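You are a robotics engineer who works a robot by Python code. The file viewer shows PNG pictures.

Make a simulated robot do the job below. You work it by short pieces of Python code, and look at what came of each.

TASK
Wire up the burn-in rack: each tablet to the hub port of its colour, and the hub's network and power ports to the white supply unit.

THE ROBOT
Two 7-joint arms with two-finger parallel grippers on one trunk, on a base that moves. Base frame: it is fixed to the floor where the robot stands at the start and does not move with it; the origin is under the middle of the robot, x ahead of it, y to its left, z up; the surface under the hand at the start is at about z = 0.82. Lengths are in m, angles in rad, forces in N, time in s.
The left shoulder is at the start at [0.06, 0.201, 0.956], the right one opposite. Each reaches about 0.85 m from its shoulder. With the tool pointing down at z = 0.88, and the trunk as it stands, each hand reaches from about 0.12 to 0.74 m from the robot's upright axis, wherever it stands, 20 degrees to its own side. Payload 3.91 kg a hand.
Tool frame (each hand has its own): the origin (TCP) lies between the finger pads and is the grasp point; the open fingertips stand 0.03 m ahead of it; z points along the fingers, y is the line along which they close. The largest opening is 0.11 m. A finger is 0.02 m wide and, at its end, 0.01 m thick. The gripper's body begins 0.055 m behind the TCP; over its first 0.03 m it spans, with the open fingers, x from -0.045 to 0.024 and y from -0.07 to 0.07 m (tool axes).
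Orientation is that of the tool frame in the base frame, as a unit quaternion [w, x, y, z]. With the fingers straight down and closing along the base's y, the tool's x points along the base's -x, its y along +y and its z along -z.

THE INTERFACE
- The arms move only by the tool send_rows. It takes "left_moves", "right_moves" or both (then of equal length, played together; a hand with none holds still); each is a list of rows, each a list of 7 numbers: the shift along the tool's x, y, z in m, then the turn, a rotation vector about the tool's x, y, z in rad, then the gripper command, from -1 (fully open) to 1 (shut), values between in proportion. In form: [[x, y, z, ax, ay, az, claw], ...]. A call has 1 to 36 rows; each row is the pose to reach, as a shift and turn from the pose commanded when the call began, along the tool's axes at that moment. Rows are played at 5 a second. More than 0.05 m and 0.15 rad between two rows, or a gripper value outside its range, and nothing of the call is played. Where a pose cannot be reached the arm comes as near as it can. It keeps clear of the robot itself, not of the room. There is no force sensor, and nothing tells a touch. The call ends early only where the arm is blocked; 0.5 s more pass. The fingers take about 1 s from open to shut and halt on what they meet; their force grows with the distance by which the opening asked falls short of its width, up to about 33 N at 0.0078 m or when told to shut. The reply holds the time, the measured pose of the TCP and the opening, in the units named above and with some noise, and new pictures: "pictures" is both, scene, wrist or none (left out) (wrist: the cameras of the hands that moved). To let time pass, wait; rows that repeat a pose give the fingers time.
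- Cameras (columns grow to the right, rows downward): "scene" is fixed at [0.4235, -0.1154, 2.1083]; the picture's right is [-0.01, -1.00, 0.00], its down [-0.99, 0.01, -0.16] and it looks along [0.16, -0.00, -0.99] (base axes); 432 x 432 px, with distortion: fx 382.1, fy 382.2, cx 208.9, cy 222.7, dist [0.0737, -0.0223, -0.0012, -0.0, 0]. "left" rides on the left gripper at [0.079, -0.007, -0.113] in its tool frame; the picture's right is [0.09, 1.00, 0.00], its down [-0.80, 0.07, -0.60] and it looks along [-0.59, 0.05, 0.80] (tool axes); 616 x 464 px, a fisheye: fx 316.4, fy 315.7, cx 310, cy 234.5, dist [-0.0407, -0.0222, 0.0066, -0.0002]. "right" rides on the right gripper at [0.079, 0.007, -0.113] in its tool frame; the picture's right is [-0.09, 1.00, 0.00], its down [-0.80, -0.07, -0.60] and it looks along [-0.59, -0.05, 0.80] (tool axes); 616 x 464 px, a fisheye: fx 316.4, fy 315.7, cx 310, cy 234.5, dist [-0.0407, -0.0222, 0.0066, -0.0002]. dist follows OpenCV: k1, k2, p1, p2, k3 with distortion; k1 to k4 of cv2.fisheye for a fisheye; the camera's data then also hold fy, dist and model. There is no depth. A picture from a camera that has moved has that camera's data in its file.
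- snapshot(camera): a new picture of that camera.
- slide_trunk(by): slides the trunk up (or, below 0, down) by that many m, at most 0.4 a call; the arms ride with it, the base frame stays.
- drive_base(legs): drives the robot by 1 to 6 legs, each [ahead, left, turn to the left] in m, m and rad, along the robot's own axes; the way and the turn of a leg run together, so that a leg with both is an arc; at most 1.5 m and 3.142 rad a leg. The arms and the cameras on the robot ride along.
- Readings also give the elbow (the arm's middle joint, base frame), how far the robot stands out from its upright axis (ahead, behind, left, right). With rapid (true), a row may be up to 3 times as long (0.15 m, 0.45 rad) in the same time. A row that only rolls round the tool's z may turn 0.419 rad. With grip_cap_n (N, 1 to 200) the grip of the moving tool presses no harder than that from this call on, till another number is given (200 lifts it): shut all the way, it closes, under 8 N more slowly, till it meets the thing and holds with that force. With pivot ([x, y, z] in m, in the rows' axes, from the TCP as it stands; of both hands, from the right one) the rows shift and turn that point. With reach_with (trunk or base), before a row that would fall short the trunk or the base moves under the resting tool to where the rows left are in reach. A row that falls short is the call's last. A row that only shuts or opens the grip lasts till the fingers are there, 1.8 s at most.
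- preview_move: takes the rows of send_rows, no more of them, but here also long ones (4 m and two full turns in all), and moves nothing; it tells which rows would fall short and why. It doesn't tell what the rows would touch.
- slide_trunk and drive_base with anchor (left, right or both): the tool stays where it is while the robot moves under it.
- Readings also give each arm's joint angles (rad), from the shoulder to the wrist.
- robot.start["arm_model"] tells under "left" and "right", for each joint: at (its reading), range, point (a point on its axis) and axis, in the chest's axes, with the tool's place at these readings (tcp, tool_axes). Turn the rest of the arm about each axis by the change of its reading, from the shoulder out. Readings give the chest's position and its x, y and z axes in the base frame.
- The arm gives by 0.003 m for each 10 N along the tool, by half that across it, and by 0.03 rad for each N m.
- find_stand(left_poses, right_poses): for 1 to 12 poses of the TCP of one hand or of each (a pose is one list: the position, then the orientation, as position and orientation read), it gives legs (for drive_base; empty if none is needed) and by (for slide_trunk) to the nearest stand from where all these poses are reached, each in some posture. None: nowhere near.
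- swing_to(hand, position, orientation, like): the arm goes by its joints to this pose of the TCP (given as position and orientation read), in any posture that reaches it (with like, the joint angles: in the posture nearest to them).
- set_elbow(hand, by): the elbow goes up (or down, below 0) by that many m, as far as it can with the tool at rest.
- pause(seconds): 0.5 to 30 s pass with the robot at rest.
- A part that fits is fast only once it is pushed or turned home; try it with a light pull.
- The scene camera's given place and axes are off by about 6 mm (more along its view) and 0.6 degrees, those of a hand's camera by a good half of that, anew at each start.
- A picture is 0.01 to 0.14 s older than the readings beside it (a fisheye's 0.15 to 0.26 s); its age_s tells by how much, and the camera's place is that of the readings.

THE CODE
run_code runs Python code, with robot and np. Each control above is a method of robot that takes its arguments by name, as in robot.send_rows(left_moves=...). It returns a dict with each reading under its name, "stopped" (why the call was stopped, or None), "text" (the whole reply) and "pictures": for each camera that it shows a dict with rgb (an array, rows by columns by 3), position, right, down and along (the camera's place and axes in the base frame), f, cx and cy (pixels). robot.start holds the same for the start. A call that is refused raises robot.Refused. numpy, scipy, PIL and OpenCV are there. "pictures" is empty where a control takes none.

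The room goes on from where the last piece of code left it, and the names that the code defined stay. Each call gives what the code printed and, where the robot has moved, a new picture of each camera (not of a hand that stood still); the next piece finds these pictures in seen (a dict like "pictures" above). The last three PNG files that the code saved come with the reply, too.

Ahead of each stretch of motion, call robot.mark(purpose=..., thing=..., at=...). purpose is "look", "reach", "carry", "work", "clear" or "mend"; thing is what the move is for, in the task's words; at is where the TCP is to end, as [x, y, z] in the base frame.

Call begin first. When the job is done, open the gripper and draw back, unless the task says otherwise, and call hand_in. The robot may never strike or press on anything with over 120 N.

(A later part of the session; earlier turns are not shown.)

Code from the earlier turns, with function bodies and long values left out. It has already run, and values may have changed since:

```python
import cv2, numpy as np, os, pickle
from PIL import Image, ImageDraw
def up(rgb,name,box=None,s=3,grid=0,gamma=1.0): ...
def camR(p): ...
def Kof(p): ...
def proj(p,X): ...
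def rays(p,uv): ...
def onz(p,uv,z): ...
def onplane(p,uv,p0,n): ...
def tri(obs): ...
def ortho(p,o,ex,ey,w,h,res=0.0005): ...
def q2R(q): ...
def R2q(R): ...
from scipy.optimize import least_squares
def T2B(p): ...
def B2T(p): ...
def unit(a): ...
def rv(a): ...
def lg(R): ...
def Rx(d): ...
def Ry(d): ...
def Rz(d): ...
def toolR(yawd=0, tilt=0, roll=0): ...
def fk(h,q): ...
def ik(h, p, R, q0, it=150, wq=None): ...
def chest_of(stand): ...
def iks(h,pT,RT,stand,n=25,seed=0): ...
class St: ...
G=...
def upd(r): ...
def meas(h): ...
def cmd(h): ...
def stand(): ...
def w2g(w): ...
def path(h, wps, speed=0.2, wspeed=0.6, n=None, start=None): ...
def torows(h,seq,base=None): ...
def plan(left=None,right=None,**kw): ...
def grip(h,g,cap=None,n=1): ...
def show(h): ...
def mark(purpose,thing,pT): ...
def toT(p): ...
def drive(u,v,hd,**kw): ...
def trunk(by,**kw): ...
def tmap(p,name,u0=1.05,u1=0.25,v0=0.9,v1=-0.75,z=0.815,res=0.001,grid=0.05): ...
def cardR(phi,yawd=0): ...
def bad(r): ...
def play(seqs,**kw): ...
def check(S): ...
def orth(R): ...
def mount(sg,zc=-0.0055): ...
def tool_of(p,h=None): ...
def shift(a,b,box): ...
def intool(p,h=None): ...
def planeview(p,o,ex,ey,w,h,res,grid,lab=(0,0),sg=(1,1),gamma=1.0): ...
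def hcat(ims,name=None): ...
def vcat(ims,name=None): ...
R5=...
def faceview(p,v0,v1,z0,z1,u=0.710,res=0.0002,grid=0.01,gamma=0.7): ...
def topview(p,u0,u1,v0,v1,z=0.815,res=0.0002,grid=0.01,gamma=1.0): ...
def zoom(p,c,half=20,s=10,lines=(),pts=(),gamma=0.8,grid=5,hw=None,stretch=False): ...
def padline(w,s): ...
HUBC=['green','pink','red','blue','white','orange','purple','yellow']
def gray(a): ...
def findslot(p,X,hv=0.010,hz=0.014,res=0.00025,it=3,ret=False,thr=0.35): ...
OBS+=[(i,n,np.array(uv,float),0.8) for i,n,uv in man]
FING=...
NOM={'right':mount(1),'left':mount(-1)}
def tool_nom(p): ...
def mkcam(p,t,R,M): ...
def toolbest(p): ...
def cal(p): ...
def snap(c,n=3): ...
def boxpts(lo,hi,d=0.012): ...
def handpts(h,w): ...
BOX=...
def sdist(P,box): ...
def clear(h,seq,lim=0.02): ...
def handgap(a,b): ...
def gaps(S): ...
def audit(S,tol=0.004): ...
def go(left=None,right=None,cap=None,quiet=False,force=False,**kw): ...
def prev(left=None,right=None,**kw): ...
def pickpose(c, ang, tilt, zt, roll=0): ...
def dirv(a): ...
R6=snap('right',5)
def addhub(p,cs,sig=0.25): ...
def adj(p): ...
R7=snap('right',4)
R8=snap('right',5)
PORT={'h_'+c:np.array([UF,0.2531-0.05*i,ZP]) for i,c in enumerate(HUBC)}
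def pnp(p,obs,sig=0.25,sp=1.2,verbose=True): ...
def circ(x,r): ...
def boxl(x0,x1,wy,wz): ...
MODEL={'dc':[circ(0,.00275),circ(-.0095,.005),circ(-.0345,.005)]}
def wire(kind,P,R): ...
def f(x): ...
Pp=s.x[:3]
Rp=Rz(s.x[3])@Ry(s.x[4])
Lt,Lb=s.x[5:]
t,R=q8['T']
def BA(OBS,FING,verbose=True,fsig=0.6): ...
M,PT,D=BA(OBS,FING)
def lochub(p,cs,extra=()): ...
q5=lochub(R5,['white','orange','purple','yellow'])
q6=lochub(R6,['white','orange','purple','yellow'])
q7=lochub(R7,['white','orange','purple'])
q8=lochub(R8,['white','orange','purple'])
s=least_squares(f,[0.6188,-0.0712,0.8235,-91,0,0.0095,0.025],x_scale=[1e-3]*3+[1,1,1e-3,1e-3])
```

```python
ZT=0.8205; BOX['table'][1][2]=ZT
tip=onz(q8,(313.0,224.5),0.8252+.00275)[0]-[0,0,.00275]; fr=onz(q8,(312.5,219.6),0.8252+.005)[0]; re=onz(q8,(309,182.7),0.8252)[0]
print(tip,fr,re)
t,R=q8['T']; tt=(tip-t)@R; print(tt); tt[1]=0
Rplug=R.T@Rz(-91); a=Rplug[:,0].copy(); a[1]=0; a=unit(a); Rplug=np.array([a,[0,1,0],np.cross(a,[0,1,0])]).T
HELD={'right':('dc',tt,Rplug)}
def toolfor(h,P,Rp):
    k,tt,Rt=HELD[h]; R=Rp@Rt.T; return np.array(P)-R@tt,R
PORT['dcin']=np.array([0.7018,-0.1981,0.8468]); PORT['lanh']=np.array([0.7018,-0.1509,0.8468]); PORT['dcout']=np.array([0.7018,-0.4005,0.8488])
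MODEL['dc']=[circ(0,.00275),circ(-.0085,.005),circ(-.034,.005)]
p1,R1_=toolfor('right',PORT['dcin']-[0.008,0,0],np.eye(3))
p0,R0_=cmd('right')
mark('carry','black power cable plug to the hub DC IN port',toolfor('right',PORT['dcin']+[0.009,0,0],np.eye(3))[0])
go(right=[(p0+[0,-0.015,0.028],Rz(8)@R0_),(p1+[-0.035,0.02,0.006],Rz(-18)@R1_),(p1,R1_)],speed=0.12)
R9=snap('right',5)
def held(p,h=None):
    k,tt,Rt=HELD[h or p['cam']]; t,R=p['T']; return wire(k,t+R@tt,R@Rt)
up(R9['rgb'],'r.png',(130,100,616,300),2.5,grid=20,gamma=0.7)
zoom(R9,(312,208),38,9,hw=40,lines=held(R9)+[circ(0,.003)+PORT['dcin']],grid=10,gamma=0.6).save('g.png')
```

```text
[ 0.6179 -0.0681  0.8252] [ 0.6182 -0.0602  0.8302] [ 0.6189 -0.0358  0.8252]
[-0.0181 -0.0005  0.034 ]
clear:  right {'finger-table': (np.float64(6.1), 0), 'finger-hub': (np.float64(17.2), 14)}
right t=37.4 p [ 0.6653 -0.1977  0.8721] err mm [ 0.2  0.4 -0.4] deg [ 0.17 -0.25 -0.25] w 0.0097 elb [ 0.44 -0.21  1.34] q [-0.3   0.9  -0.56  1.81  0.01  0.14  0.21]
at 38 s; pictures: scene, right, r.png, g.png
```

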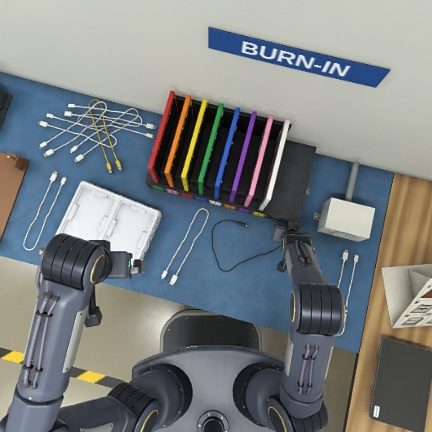

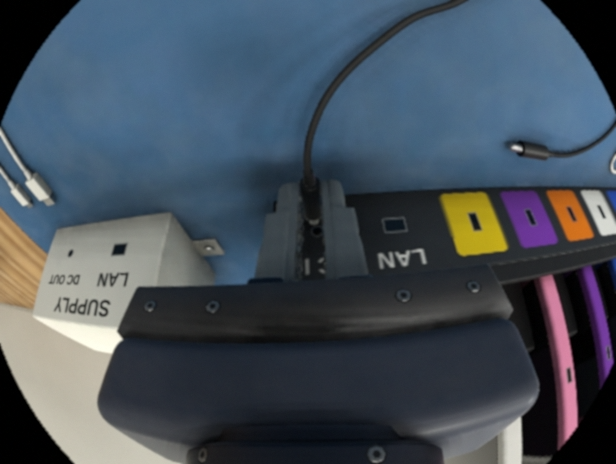

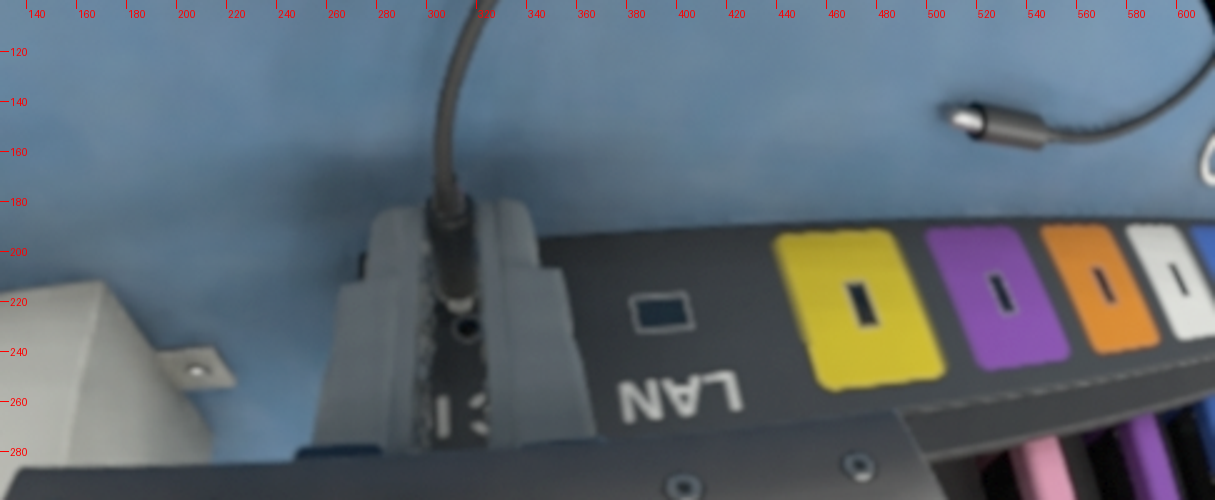

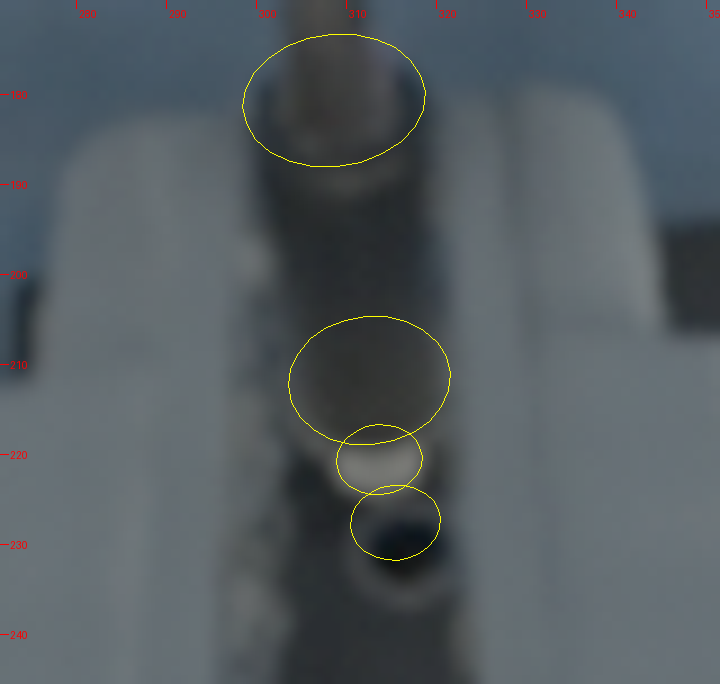

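```python
q9=lochub(R9,['white','orange','purple','yellow'])
uvl=findslot(q9,PORT['lanh'],0.006,0.0045,thr=0.2); print(uvl)
for u in (0.7008,0.7018,0.7028): print(u,onplane(q9,[(316.5,230.4),(394.3,224.3)],[u,0,0],[1,0,0])[:,1:].ravel())
print('dc',tri([(q5,(402.3,203.9)),(q9,(316.5,230.4))])); print('lan',tri([(q5,(462,200.5)),(q9,(394.3,224.3))]))
t,R=q9['T']; print('tip',t+R@HELD['right'][1], np.degrees(lg(R@HELD['right'][2])))
hcat([zoom(q9,(394,224),14,10,hw=18,grid=5,gamma=0.6,stretch=True),zoom(q9,(316,226),14,10,hw=14,grid=5,gamma=0.7,stretch=True),zoom(q9,(120,250),14,10,hw=14),zoom(q9,(70,253),14,10,hw=14)],'g.png')
```

```text
pnp 24 tool-cmd mm [-0.23 -1.   -1.56] deg [ 0.1  -0.19 -0.17] res [[-0.1, -0.0], [0.1, 0.2], [-0.0, -0.1], [-0.0, -0.1]]
[394.008  224.6601]
0.7008 [-0.1981  0.8475 -0.1512  0.8474]
0.7018 [-0.1981  0.8469 -0.1509  0.8468]
0.7028 [-0.1981  0.8462 -0.1507  0.8461]
dc (array([ 0.7019, -0.1981,  0.8468]), [array([-0. ,  0.1]), array([ 0. , -0.1])])
lan (array([ 0.7019, -0.1509,  0.8467]), [array([ 0., -0.]), array([-0.,  0.])])
tip [ 0.6937 -0.1991  0.8453] [ 0.098  -0.1918 -0.1679]
at 38 s; pictures: g.png
```

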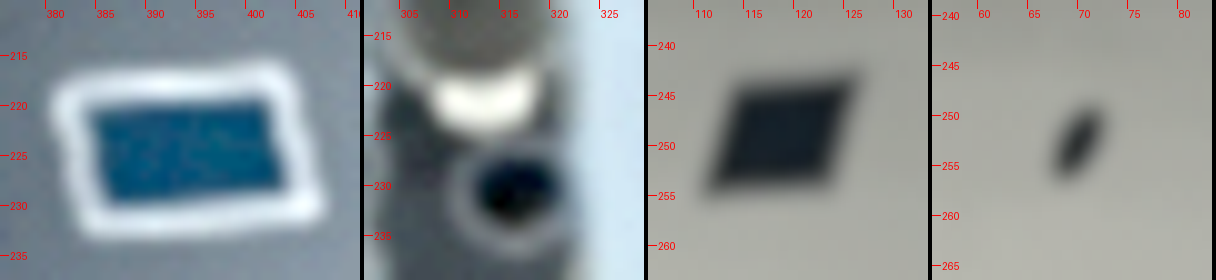

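```python
def nudge(h,d,rot=None,n=2,g=None,cap=None):
    p,R=cmd(h); d=np.array(d,float); seq=[]
    tt=HELD[h][1] if h in HELD else np.zeros(3); tip=p+R@tt
    for i in range(1,n+1):
        Ri=R if rot is None else rv(np.radians(rot)*i/n)@R
        seq.append((tip+d*i/n-Ri@tt,Ri,G.grip[h] if g is None else g))
    return play({h:seq},**({'grip_cap_n':cap} if cap else {}))
def tipof(q,h=None):
    k,tt,Rt=HELD[h or q['cam']]; t,R=q['T']; return t+R@tt,R@Rt
mark('work','black power cable plug into the hub DC IN port',toolfor('right',PORT['dcin']+[0.009,0,0],np.eye(3))[0])
nudge('right',[0.006,0.0012,0.0015],n=3); show('right')
Ra=snap('right',4); qa=lochub(Ra,['white','orange','purple','yellow'],[(PORT['lanh'],findslot(Ra,PORT['lanh'],0.006,0.0045,thr=0.2))]); print('tip-port mm',(tipof(qa)[0]-PORT['dcin'])*1e3)
zoom(qa,(313,215),24,10,hw=24,lines=held(qa)+[(circ(0,.003)+PORT['dcin'],(0,255,0))],grid=10,gamma=0.7,stretch=True).save('g.png')
```

```text
right t=38.5 p [ 0.6716 -0.1979  0.8731] err mm [ 0.5 -1.  -0.9] deg [ 0.08 -0.29 -0.4 ] w 0.0098 elb [ 0.45 -0.21  1.34] q [-0.3   0.9  -0.56  1.78  0.02  0.16  0.21]
pnp 25 tool-cmd mm [-0.52 -0.37 -2.7 ] deg [ 0.09 -0.17 -0.22] res [[0.0, -0.1], [0.2, 0.2], [-0.1, -0.1], [-0.2, 0.1], [0.2, -0.1]]
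tip-port mm [-2.4419  0.7646 -1.1158]
at 38 s; pictures: scene, right, g.png
```

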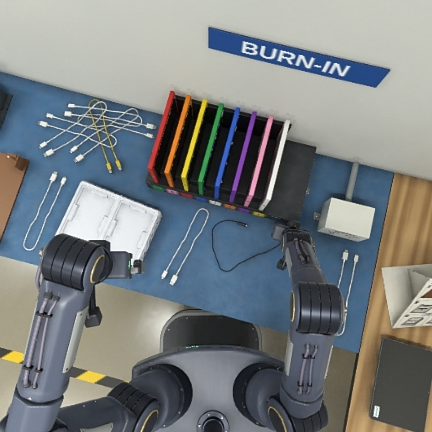

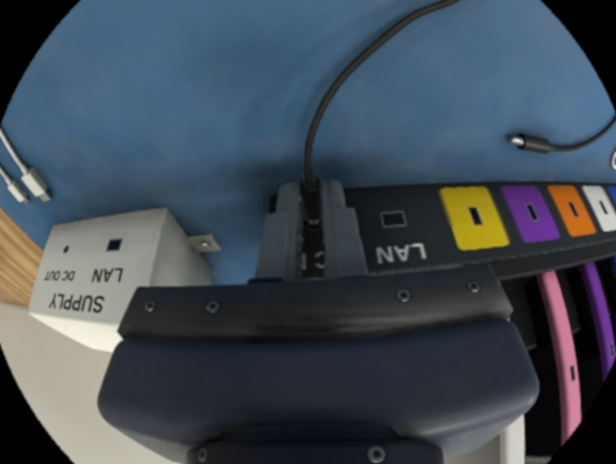

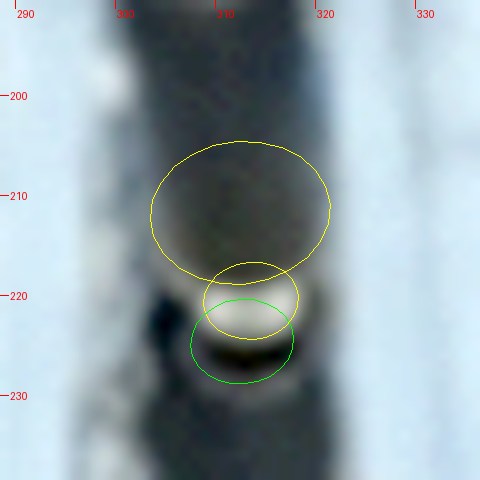

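```python
def seqmove(h,ds,g=None):
    p,R=cmd(h); return play({h:[(p+np.array(d,float)*1e-3,R,G.grip[h] if g is None else g) for d in ds]})
seqmove('right',[(0.8,-0.3,1.1),(2.5,-0.3,1.1),(5,-0.3,1.1),(7,-0.3,1.1)]); show('right')
def lookdc():
    Ra=snap('right',4); qa=lochub(Ra,['white','orange','purple','yellow'],[(PORT['lanh'],findslot(Ra,PORT['lanh'],0.006,0.0045,thr=0.2))]); print('tip-port mm',(tipof(qa)[0]-PORT['dcin'])*1e3)
    zoom(qa,(313,205),34,8,hw=30,lines=held(qa)+[(circ(0,.003)+PORT['dcin'],(0,255,0))],grid=10,gamma=0.7,stretch=True).save('g.png'); return qa
qb=lookdc()
```

```text
right t=39.5 p [ 0.6757 -0.1977  0.8741] err mm [-2.4 -0.5 -1. ] deg [ 0.13  0.56 -0.01] w 0.0097 elb [ 0.45 -0.21  1.34] q [-0.28  0.9  -0.55  1.76  0.01  0.19  0.2 ]
pnp 26 tool-cmd mm [-3.77 -0.34 -2.53] deg [ 0.19  0.41 -0.03] res [[0.0, -0.0], [0.2, 0.2], [-0.1, -0.1], [-0.2, 0.0], [0.1, -0.1]]
tip-port mm [ 1.0428  0.6353 -0.1306]
at 39 s; pictures: scene, right, g.png
```

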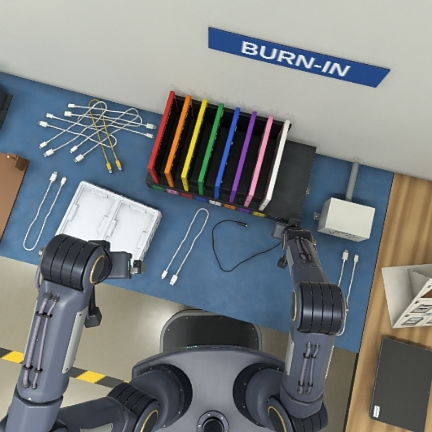

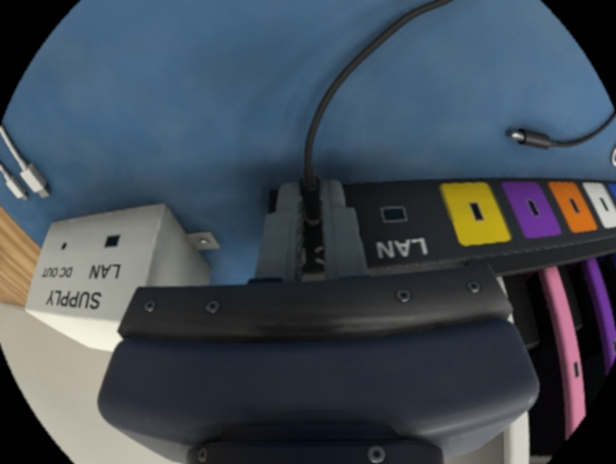

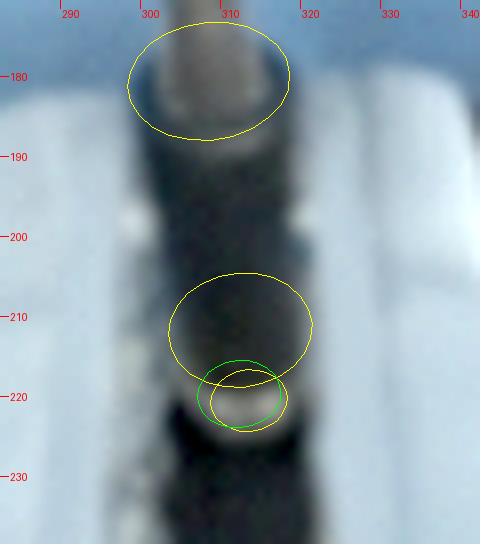

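```python
seqmove('right',[(1,0,-0.5),(2,0,-0.8),(3,0,-0.8)]); show('right')
qc=lookdc()
```

```text
right t=40.3 p [ 0.6773 -0.1955  0.8741] err mm [-3.7  1.7 -0.2] deg [ 0.04  0.55 -0.14] w 0.0097 elb [ 0.45 -0.21  1.33] q [-0.28  0.91 -0.55  1.75  0.01  0.2   0.2 ]
pnp 27 tool-cmd mm [-4.93 -0.19 -1.85] deg [ 0.16  0.42 -0.08] res [[0.0, -0.0], [0.3, 0.3], [-0.1, -0.2], [-0.2, 0.0], [0.1, -0.1]]
tip-port mm [ 2.8843  0.7391 -0.2606]
at 40 s; pictures: scene, g.png
```

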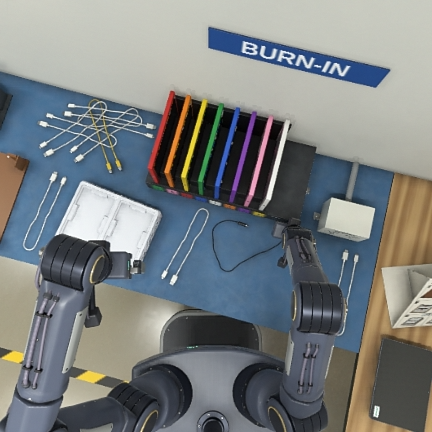

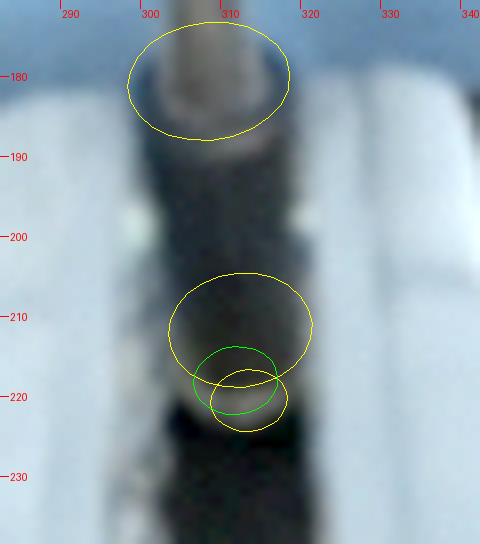

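```python
seqmove('right',[(2,0,0),(4,0,0),(6,0,0),(7,0,0)]); show('right')
qd=lookdc()
```

```text
right t=41.1 p [ 0.68   -0.1969  0.8727] err mm [-8.1  0.3 -1.6] deg [ 0.02  0.89 -0.26] w 0.0097 elb [ 0.45 -0.21  1.33] q [-0.27  0.91 -0.54  1.73  0.01  0.22  0.2 ]
pnp 28 tool-cmd mm [-7.65 -0.37 -1.3 ] deg [ 0.05  0.84 -0.18] res [[0.0, -0.1], [0.2, 0.2], [-0.1, -0.2], [-0.2, 0.0], [0.1, -0.0]]
tip-port mm [6.9741 0.4626 0.0874]
at 41 s; pictures: scene, right, g.png
```

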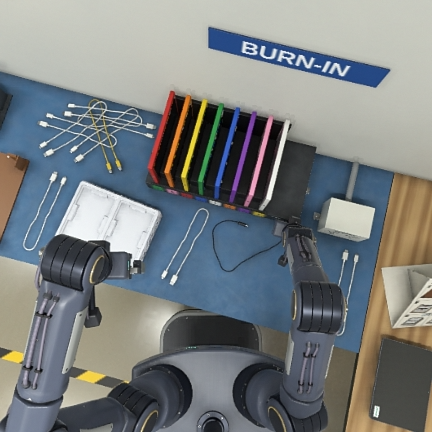

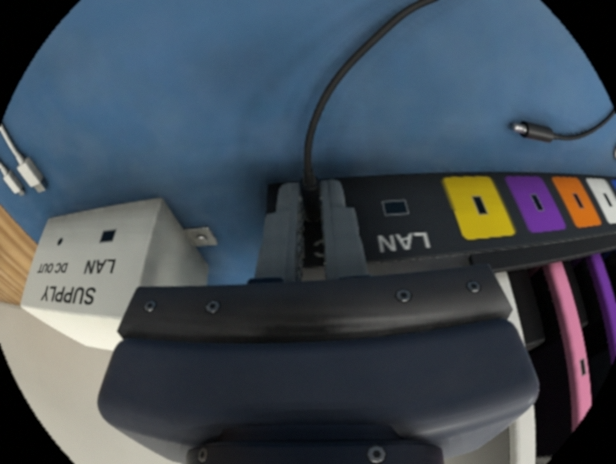

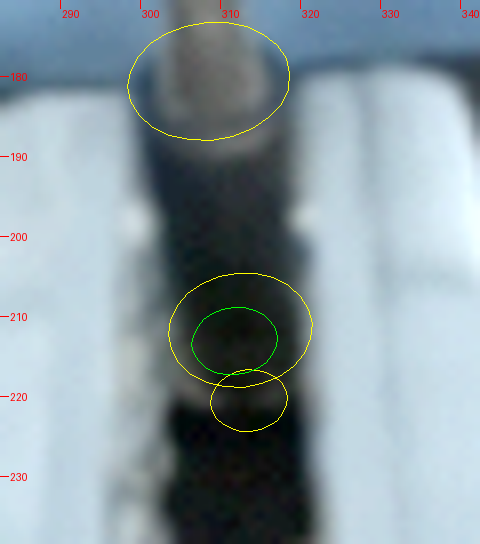

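```python
for l in G.log[-8:]:
    print(l['time_s'],l['chest position'],l['chest axes'][2],l['left_position'],l['right_joint angles'])
def st(p,box=(296,170,328,236),s=8,lo=None):
    a=p['rgb'][box[1]:box[3],box[0]:box[2]].astype(float); a=np.clip((a-5)/(90-5),0,1)**0.7*255
    return Image.fromarray(a.astype(np.uint8)).resize(((box[2]-box[0])*s,(box[3]-box[1])*s),Image.BICUBIC)
Ls=snap('left',3)
hcat([st(p) for p in (R8,R9,qb,qc,qd)],'g.png')
```

```text
30.8 [0.0616, -0.1184, 1.1157] [0.002, 0.0009, 1.0] [0.4562, 0.0867, 1.3378] [-0.873, 1.513, -1.107, 1.25, 0.597, 1.143, 1.881]
32.2 [0.0615, -0.1183, 1.1158] [0.0019, 0.001, 1.0] [0.456, 0.0868, 1.3378] [-0.843, 1.546, -1.084, 1.271, 0.609, 1.082, 1.868]
33.2 [0.0614, -0.1183, 1.1157] [0.0018, 0.001, 1.0] [0.4561, 0.0868, 1.3377] [-0.843, 1.546, -1.084, 1.269, 0.607, 1.084, 1.869]
37.4 [0.0616, -0.1193, 1.1127] [0.0019, 0.0002, 1.0] [0.455, 0.0861, 1.337] [-0.3, 0.895, -0.559, 1.81, 0.014, 0.143, 0.209]
38.5 [0.0614, -0.1193, 1.1127] [0.0017, 0.0001, 1.0] [0.4547, 0.086, 1.3371] [-0.298, 0.901, -0.557, 1.785, 0.016, 0.164, 0.211]
39.5 [0.0612, -0.1191, 1.1123] [0.0014, 0.0004, 1.0] [0.4537, 0.0867, 1.3372] [-0.283, 0.901, -0.546, 1.759, 0.012, 0.194, 0.202]
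40.3 [0.059, -0.1179, 1.1126] [0.0008, 0.0005, 1.0] [0.4536, 0.0868, 1.3371] [-0.281, 0.906, -0.546, 1.749, 0.014, 0.202, 0.202]
41.1 [0.0586, -0.1179, 1.1125] [0.0004, 0.0006, 1.0] [0.4534, 0.0869, 1.3372] [-0.274, 0.911, -0.543, 1.728, 0.012, 0.222, 0.201]
at 41 s; pictures: g.png
```

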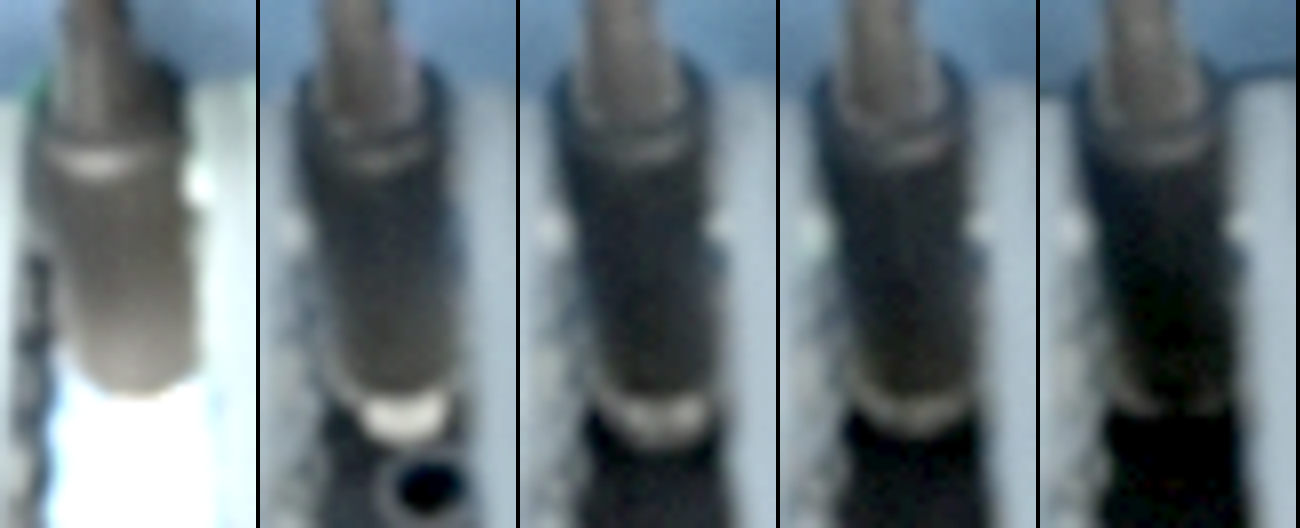

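```python
seqmove('right',[(1.2,0,0),(2.5,0,0)]); show('right')
qe=lookdc(); print(G.r['chest position'],G.r['chest axes'][2])
hcat([st(p) for p in (qc,qd,qe)],'g.png')
```

```text
right t=41.7 p [ 0.6802 -0.1969  0.8729] err mm [-10.3   0.3  -1.4] deg [ 0.04  1.25 -0.01] w 0.0097 elb [ 0.45 -0.21  1.33] q [-0.27  0.91 -0.54  1.72  0.01  0.23  0.2 ]
pnp 30 tool-cmd mm [-9.67 -0.36 -1.31] deg [ 0.06  1.26 -0.08] res [[0.0, 0.0], [0.2, 0.2], [-0.1, -0.3], [-0.2, 0.0], [0.1, 0.0]]
tip-port mm [ 7.2569  0.5244 -0.1378]
[0.0586, -0.1179, 1.1133] [-0.0001, 0.0007, 1.0]
at 42 s; pictures: scene, g.png
```

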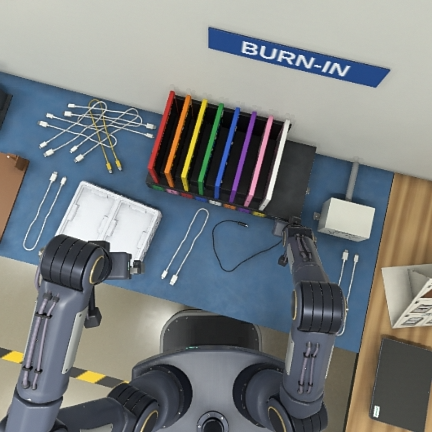

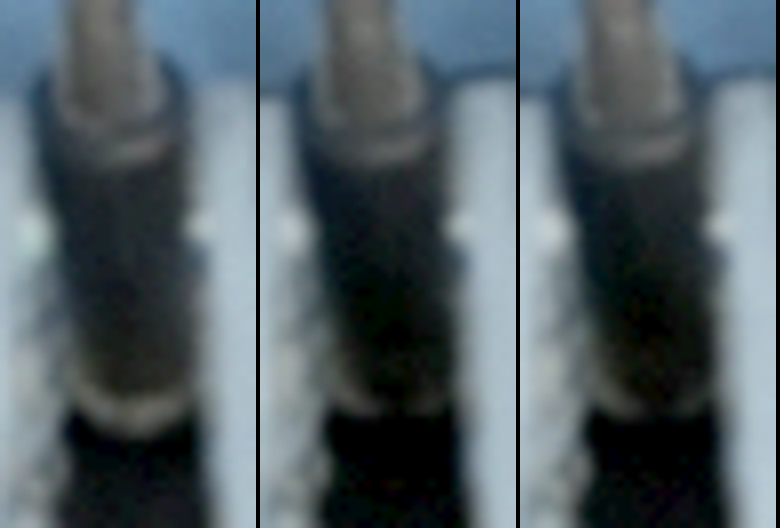

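```python
seqmove('right',[(-4,0,0),(-8,0,-0.3),(-11.5,0,-0.3)]); show('right')
qf=lookdc(); print(G.r['chest position'],G.r['chest axes'][2])
hcat([st(p) for p in (qd,qe,qf)],'g.png')
```

```text
right t=42.7 p [ 0.6798 -0.1966  0.8743] err mm [0.8 0.6 0.3] deg [ 0.15 -0.26 -0.14] w 0.0097 elb [ 0.45 -0.21  1.34] q [-0.28  0.91 -0.55  1.75  0.01  0.18  0.2 ]
pnp 31 tool-cmd mm [ 0.95 -0.44 -1.45] deg [ 0.18 -0.16 -0.13] res [[0.0, -0.0], [0.2, 0.3], [-0.1, -0.1], [-0.2, -0.0], [0.2, -0.0]]
tip-port mm [7.0231 0.4749 0.1291]
[0.0606, -0.119, 1.1132] [0.0023, 0.0001, 1.0]
at 43 s; pictures: scene, g.png
```

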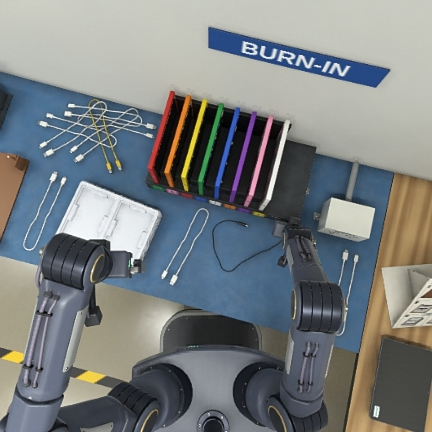

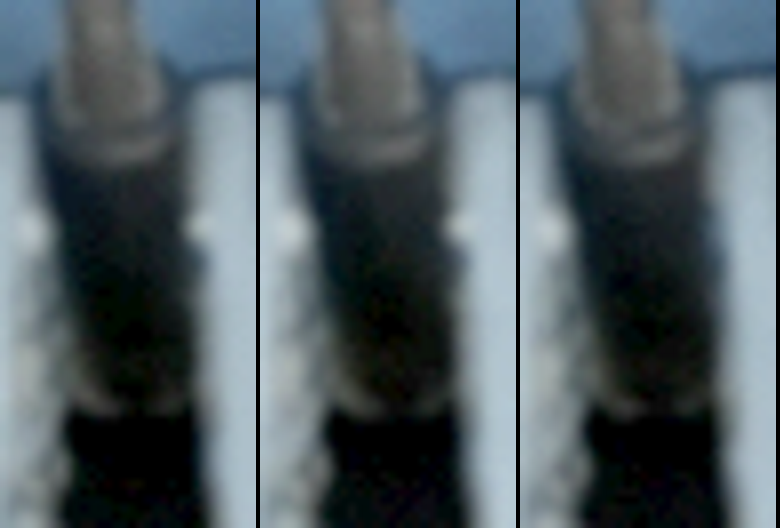

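```python
S6=snap('scene',4)
hcat([topview(qf,0.70,0.60,0.04,-0.10,z=ZT+0.005,res=0.00025,gamma=0.8),topview(S6,0.72,0.40,0.22,-0.25,z=ZT+0.003,res=0.0008,grid=0.05)],'g.png')
for k,uvs in {'white':[(qf,(576,368))]}.items(): pass
a=faceview(qf,0.08,-0.12,1.0,0.87,u=0.707,res=0.0004); b=faceview(q6,0.08,-0.12,1.0,0.87,u=0.707,res=0.0004); c=faceview(q5,0.08,-0.12,1.0,0.87,u=0.707,res=0.0004); hcat([a,b,c],'f.png')
```

```text
at 43 s; pictures: g.png, f.png
```

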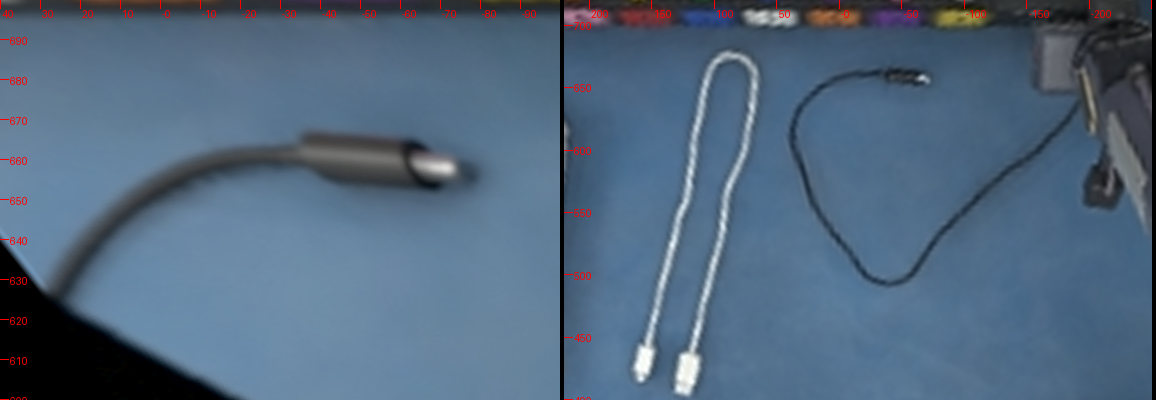

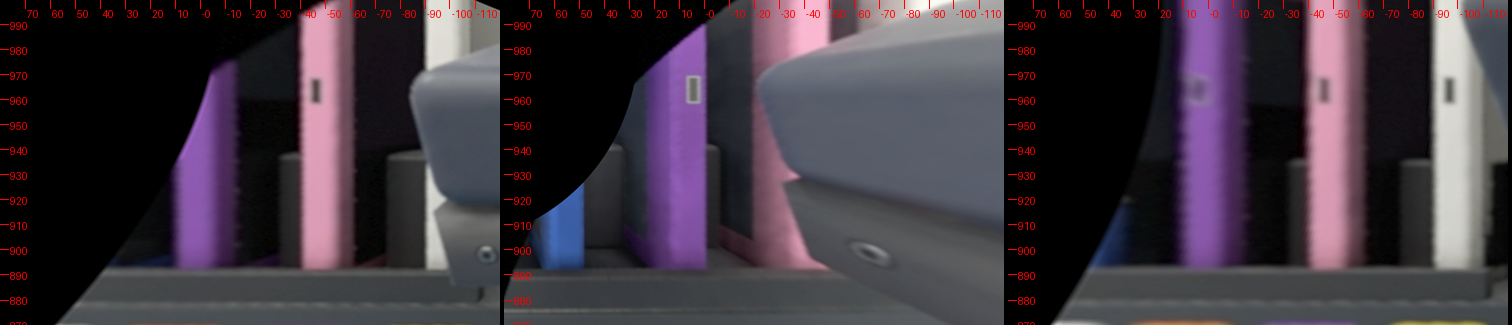

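```python
BOX['tablets']=([.705,-.104,.87],[.96,.262,1.05],0); BOX['hub']=([.7015,-.226,.8],[.96,.285,.881],0)
HELD.pop('right')
p0,R0_=cmd('right')
Rg=toolR(-92,10,10); pg=np.array([0.658,-0.049,ZT+0.0045])-0.03*Rg[:,2]; pre=pg-0.025*Rg[:,2]
mark('clear','black power cable plug in the hub',p0-0.03*R0_[:,2])
grip('right',w2g(0.026))
mark('reach','loose end of the black power cable',pg)
go(right=[(p0-0.028*R0_[:,2]+[-0.005,0,0],R0_),((0.625,-0.12,0.895),toolR(-45,18,5)),(pre,Rg,w2g(0.024))],speed=0.15)
R10=snap('right',4); q10=lochub(R10,['white','orange','purple'])
topview(q10,0.69,0.63,-0.01,-0.09,z=ZT+0.005,res=0.0002,gamma=0.7).save('g.png')
```

```text
right t=43.6 p [ 0.679  -0.1971  0.8749] err mm [-0.   0.1  0.9] deg [ 0.25 -0.13 -0.12] w 0.0256 elb [ 0.45 -0.21  1.34] q [-0.28  0.9  -0.55  1.76  0.01  0.19  0.2 ]
clear:  right {'finger-hub': (np.float64(7.7), 0), 'body-tablets': (np.float64(10.4), 15)}
right t=47.8 p [ 0.6475 -0.0389  0.8778] err mm [-1.4  0.2 -0.5] deg [-0.03 -0.5   0.32] w 0.0237 elb [ 0.35 -0.01  1.25] q [-0.86  1.41 -1.06  1.42  0.68  0.82  1.79]
Traceback (most recent call last):
  File "code45", line 10, in <module>
    R10=snap('right',4); q10=lochub(R10,['white','orange','purple'])
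                             ~~~~~~^^^^^^^^^^^^^^^^^^^^^^^^^^^^^^^^^
  File "code34", line 5, in lochub
    cal(p); return pnp(p,[(PORT['h_'+c],findslot(p,PORT['h_'+c],0.008,0.012)) for c in cs]+list(extra))
                                        ~~~~~~~~^^^^^^^^^^^^^^^^^^^^^^^^^^^^
  File "code25", line 14, in findslot
    best=max(range(1,n),key=lambda l:(w*(lab==l)).sum()*np.exp(-(((xx[lab==l].mean()*res-hv)/hv)**2+((yy[lab==l].mean()*res-hz)/hz)**2)*1.5))
ValueError: max() iterable argument is empty
at 48 s; pictures: scene, right
```

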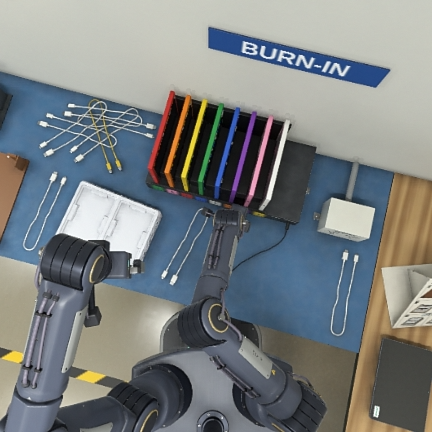

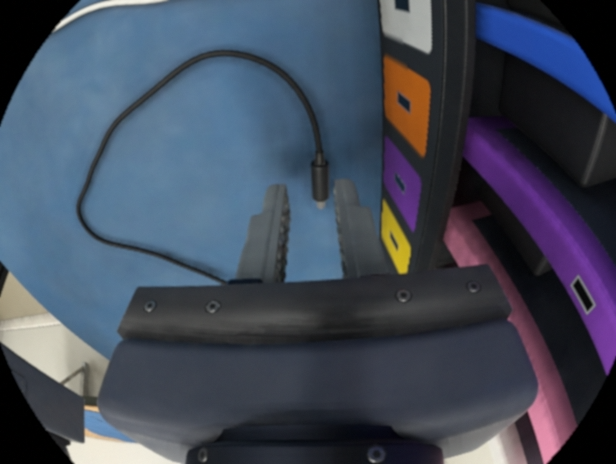

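```python
q10=lochub(R10,['orange','purple','yellow'])
print(onz(q10,[(319.3,163),(320,198),(320.5,208)],ZT+0.005))
topview(q10,0.69,0.63,-0.01,-0.09,z=ZT+0.005,res=0.0002,gamma=0.7).save('g.png')
```

```text
pnp 33 tool-cmd mm [-3.55  0.35 -0.98] deg [-0.08 -0.3   0.23] res [[-0.1, -0.1], [0.2, 0.1], [-0.1, -0.0]]
[[ 0.6608 -0.0393  0.8255]
 [ 0.6586 -0.0659  0.8255]
 [ 0.6581 -0.0744  0.8255]]
at 48 s; pictures: g.png
```

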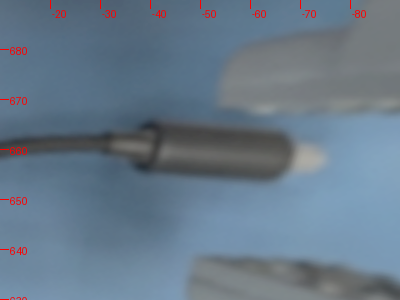

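```python
pg=np.array([0.6615,-0.051,ZT+0.005])-0.03*Rg[:,2]
go(right=[(pg,Rg,w2g(0.021))],speed=0.06)
grip('right',1.0)
if 0.008<G.r['right_grip_width']<0.012:
    Rd=Rz(32)@Rg; pd=np.array([0.585,-0.335,ZT+0.005])-0.03*Rd[:,2]
    mark('carry','loose end of the black power cable, to wait near the supply unit',pd)
    go(right=[(pg+[-0.012,-0.01,0.03],Rg),((0.57,-0.22,0.895),Rz(15)@Rg),(pd+[0,0.008,0.02],Rd),(pd,Rd)],speed=0.17)
    R11=snap('right',4)
    up(R11['rgb'],'r.png',(100,60,616,300),2.5,grid=20,gamma=0.7)
```

```text
clear:  right {'finger-table': (np.float64(-0.3), 2), 'body-tablets': (np.float64(2.8), 2), 'finger-hub': (np.float64(16.3), 2)}
3 rows: every row is in reach  right {'finger-table': (np.float64(-0.3), 2), 'body-tablets': (np.float64(2.8), 2), 'finger-hub': (np.float64(16.3), 2)}
Traceback (most recent call last):
  File "code47", line 3, in <module>
    go(right=[(pg,Rg,w2g(0.021))],speed=0.06)
    ~~^^^^^^^^^^^^^^^^^^^^^^^^^^^^^^^^^^^^^^^
RuntimeError: preview failed
at 48 s; pictures: scene
```

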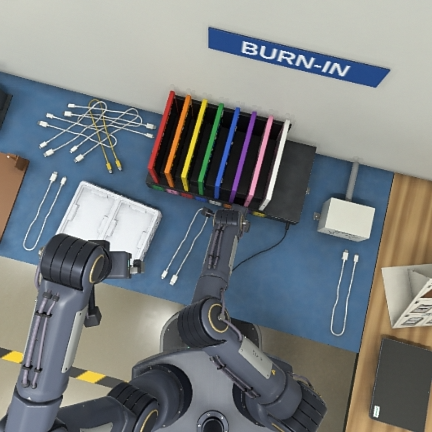

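```python
Rg=toolR(-91,10,13)
pg=np.array([0.661,-0.051,ZT+0.0052])-0.03*Rg[:,2]
go(right=[(pg,Rg,w2g(0.021))],speed=0.06)
grip('right',1.0)
if 0.008<G.r['right_grip_width']<0.012:
    Rd=Rz(32)@Rg; pd=np.array([0.585,-0.335,ZT+0.0058])-0.03*Rd[:,2]
    mark('carry','loose end of the black power cable, to wait near the supply unit',pd)
    go(right=[(pg+[-0.012,-0.01,0.03],Rg),((0.57,-0.22,0.895),Rz(15)@Rg),(pd+[0,0.008,0.02],Rd),(pd,Rd)],speed=0.17)
    R11=snap('right',4)
    up(R11['rgb'],'r.png',(100,60,616,300),2.5,grid=20,gamma=0.7)
```

```text
clear:  right {'finger-table': (np.float64(-1.1), 2), 'body-tablets': (np.float64(8.6), 2), 'finger-hub': (np.float64(18.5), 2)}
right t=49.0 p [ 0.6541 -0.0456  0.8542] err mm [-0.4  0.1 -0.3] deg [ 0.29 -0.35  0.13] w 0.0207 elb [ 0.36 -0.    1.24] q [-0.84  1.46 -1.05  1.44  0.74  0.71  1.74]
right t=49.8 p [ 0.6539 -0.0461  0.8546] err mm [-0.6 -0.4  0.1] deg [-0.03 -0.39  0.1 ] w 0.0095 elb [ 0.35 -0.    1.24] q [-0.84  1.46 -1.05  1.44  0.74  0.71  1.74]
clear:  right {'finger-table': (np.float64(1.9), 11), 'body-tablets': (np.float64(12.2), 0)}
right t=53.0 p [ 0.5783 -0.3371  0.8551] err mm [ 1.6 -3.2  0. ] deg [ 0.14 -0.27 -0.2 ] w 0.0095 elb [ 0.44 -0.32  1.35] q [ 0.1   0.7  -0.46  2.08  0.31 -0.03  0.56]
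at 53 s; pictures: scene, right, r.png
```

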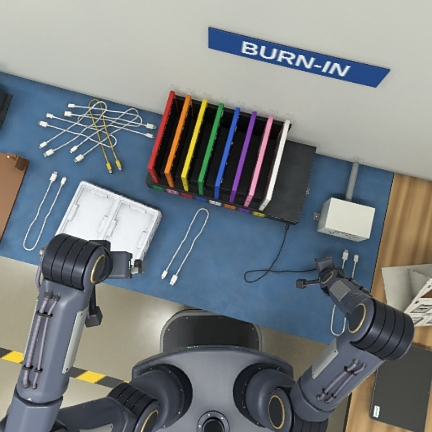

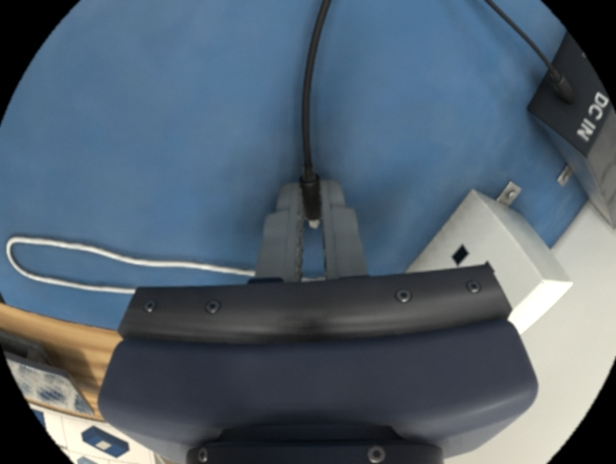

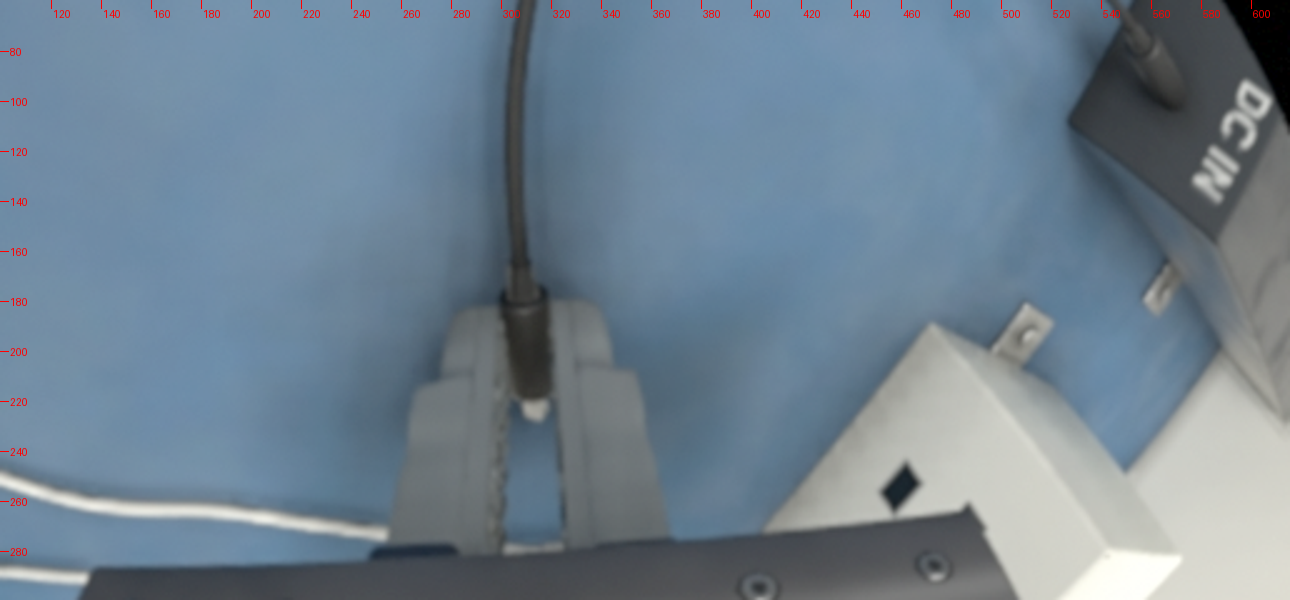

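```python
hcat([topview(p,0.68,0.61,-0.38,-0.46,z=ZT+0.008,res=0.0002) for p in (q5,q9,S6)],'g.png')
LA=0.011
def picker_rel(side,tilt=0,grab=0.007):
    # tool pose in the plug's frame when the metal tip is pinched on the bench
    s=1 if side=='left' else -1
    Rpt=Rx(90*s); p,R=pickpose((0.01*np.cos(np.radians(tilt))-grab,0),0,tilt,-0.004)
    return Rpt.T@p,Rpt.T@R
def inserter_rel(th=30):
    R=toolR(0,th); return np.array([-(LA+0.0025+0.01*np.cos(np.radians(th))),0,-0.007])-0.03*R[:,2],R
def at(P,Rp,rel): return np.array(P)+Rp@rel[0],Rp@rel[1]
for ang,roll in [(-40,0),(-40,-25),(-25,-25),(-50,-25),(-35,-40)]:
    Ph=np.array([0.55,-0.10,0.98]); Rh=Rz(ang)@Rx(roll)
    a=at(Ph,Rh,picker_rel('right',10)); b=at(Ph,Rh,inserter_rel())
    oa=iks('right',*a,stand(),n=6); ob=iks('left',*b,stand(),n=6)
    print(ang,roll,[(round(x[0],2),np.round(x[1],2),np.round(x[2],2)) for x in oa[:1]+ob[:1]],handgap((*b,w2g(.02)),(*a,w2g(.012))))
Rh=Rz(-35)@Rx(-25); a=at(Ph,Rh,picker_rel('right',10)); b=at(Ph,Rh,inserter_rel())
prev(right=[(cmd('right')[0]+[0,0,0.08],None),(a[0],a[1],w2g(0.012)),(a[0],a[1])],left=[(b[0]-0.12*b[1][:,2],b[1],w2g(0.024)),(b[0],b[1],w2g(0.024))])
```

```text
-40 0 [(np.float64(0.2), array([ 0.35,  1.03, -0.02,  2.45,  2.38,  1.68, -2.12]), array([ 0.5 , -0.35,  1.24])), (np.float64(0.74), array([-0.54,  0.71,  0.1 ,  1.92, -0.61,  0.27,  0.16]), array([0.28, 0.14, 1.4 ]))] 0.0045874871818456005
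-40 -25 [(np.float64(0.12), array([-0.22,  0.64, -0.37,  2.54, -0.42, -1.11,  1.34]), array([ 0.4 , -0.27,  1.39])), (np.float64(0.87), array([-0.84,  0.86, -0.57,  1.78,  1.12,  0.81, -1.28]), array([0.29, 0.06, 1.39]))] 0.004587487181845635
-25 -25 [(np.float64(0.23), array([ 0.27,  0.55, -0.03,  2.42,  2.24,  0.84, -1.81]), array([ 0.4 , -0.37,  1.37])), (np.float64(0.74), array([-0.78,  0.76, -0.37,  1.91,  1.17,  0.48, -1.13]), array([0.27, 0.09, 1.4 ]))] 0.004587487181845634
-50 -25 [(np.float64(0.08), array([-0.97,  1.08, -0.99,  2.57, -0.19, -1.27,  2.01]), array([ 0.32, -0.06,  1.35])), (np.float64(0.98), array([-0.84,  0.93, -0.64,  1.68,  1.08,  0.99, -1.36]), array([0.3 , 0.04, 1.38]))] 0.0045874871818456266
-35 -40 [(np.float64(0.21), array([-0.79,  0.61, -0.92,  2.44, -0.74, -0.71,  1.8 ]), array([ 0.32, -0.21,  1.42])), (np.float64(0.9), array([-0.79,  0.94, -0.64,  1.76,  1.31,  1.06, -1.28]), array([0.31, 0.05, 1.37]))] 0.00458748718184563
13 rows: every row is in reach  right {'finger-table': (np.float64(15.2), 0)} hands 4.8 mm at 12
at 53 s; pictures: scene, g.png
```

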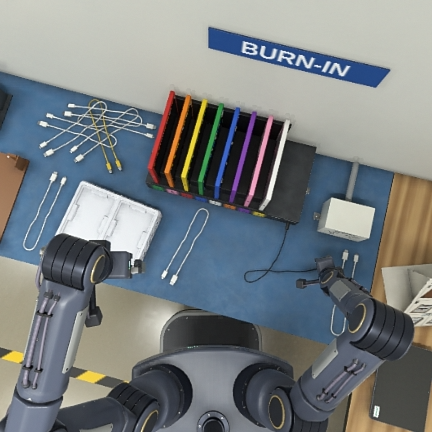

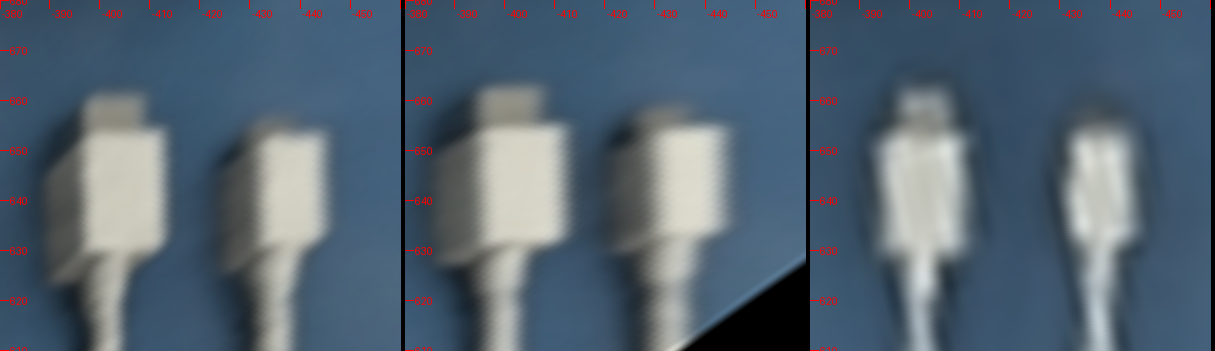

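```python
LA=0.0095
def inserter_rel(th=30):
    R=toolR(0,th); return np.array([-(LA+0.003+0.01*np.cos(np.radians(th))),0,-0.007])-0.03*R[:,2],R
Ph=np.array([0.60,-0.11,0.975]); Rh=Rz(-30)@Rx(-25)
a=at(Ph,Rh,picker_rel('right',12,0.0065)); b=at(Ph,Rh,inserter_rel())
print([(round(x[0],2),np.round(x[1],2),np.round(x[2],2)) for x in iks('right',*a,stand(),n=6)[:1]+iks('left',*b,stand(),n=6)[:1]],handgap((*b,w2g(.02)),(*a,w2g(.012))))
Rt=Rz(0)@Rx(-90); Pt=np.array([0.662,-0.4005,ZT+0.004])
pg,Rg=at(Pt,Rt,picker_rel('right',12,0.0065)); pre=pg-0.025*Rg[:,2]
p0,R0_=cmd('right')
mark('clear','loose end of the black power cable',p0-0.03*R0_[:,2])
grip('right',w2g(0.024))
mark('reach','USB-A plug of the white cable at the right',pg)
go(right=[(p0+[0,0,0.025],R0_),(pre+[-0.025,0.02,0.008],Rz(-15)@Rg),(pre,Rg)],left=[(b[0]-0.10*b[1][:,2]+[-0.02,0.03,0],b[1],w2g(0.022))],speed=0.2)
R12=snap('right',5); L12=snap('left',4)
topview(R12,0.68,0.61,-0.37,-0.46,z=ZT+0.008,res=0.00015).save('g.png')
```

```text
[(np.float64(0.33), array([ 0.28,  0.59,  0.  ,  2.32,  2.38,  0.81, -1.84]), array([ 0.41, -0.37,  1.36])), (np.float64(0.98), array([-0.79,  0.92, -0.48,  1.67,  1.12,  0.68, -1.09]), array([0.3 , 0.06, 1.38]))] 0.004104798639897615
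right t=53.8 p [ 0.5797 -0.3352  0.8556] err mm [ 3.1 -1.2  0.5] deg [ 0.35 -0.5   0.25] w 0.0228 elb [ 0.44 -0.32  1.35] q [ 0.1   0.69 -0.45  2.08  0.31 -0.03  0.56]
clear:  right {'finger-table': (np.float64(14.9), 0)}
left t=57.6 p [ 0.5294 -0.001   1.0702] err mm [ 1.7 -2.7 -0.5] deg [-0.03  0.1  -0.06] w 0.0224 elb [0.24 0.24 1.39] q [-0.11  0.55  0.3   1.81  0.18  0.62 -0.48]
right t=57.6 p [ 0.6546 -0.3995  0.8761] err mm [ 0.8  1.  -0.3] deg [ 0.41 -0.34  0.04] w 0.0236 elb [ 0.44 -0.38  1.34] q [ 0.37  0.68 -0.27  1.71 -0.13  0.38 -0.2 ]
at 58 s; pictures: scene, right, left, g.png
```

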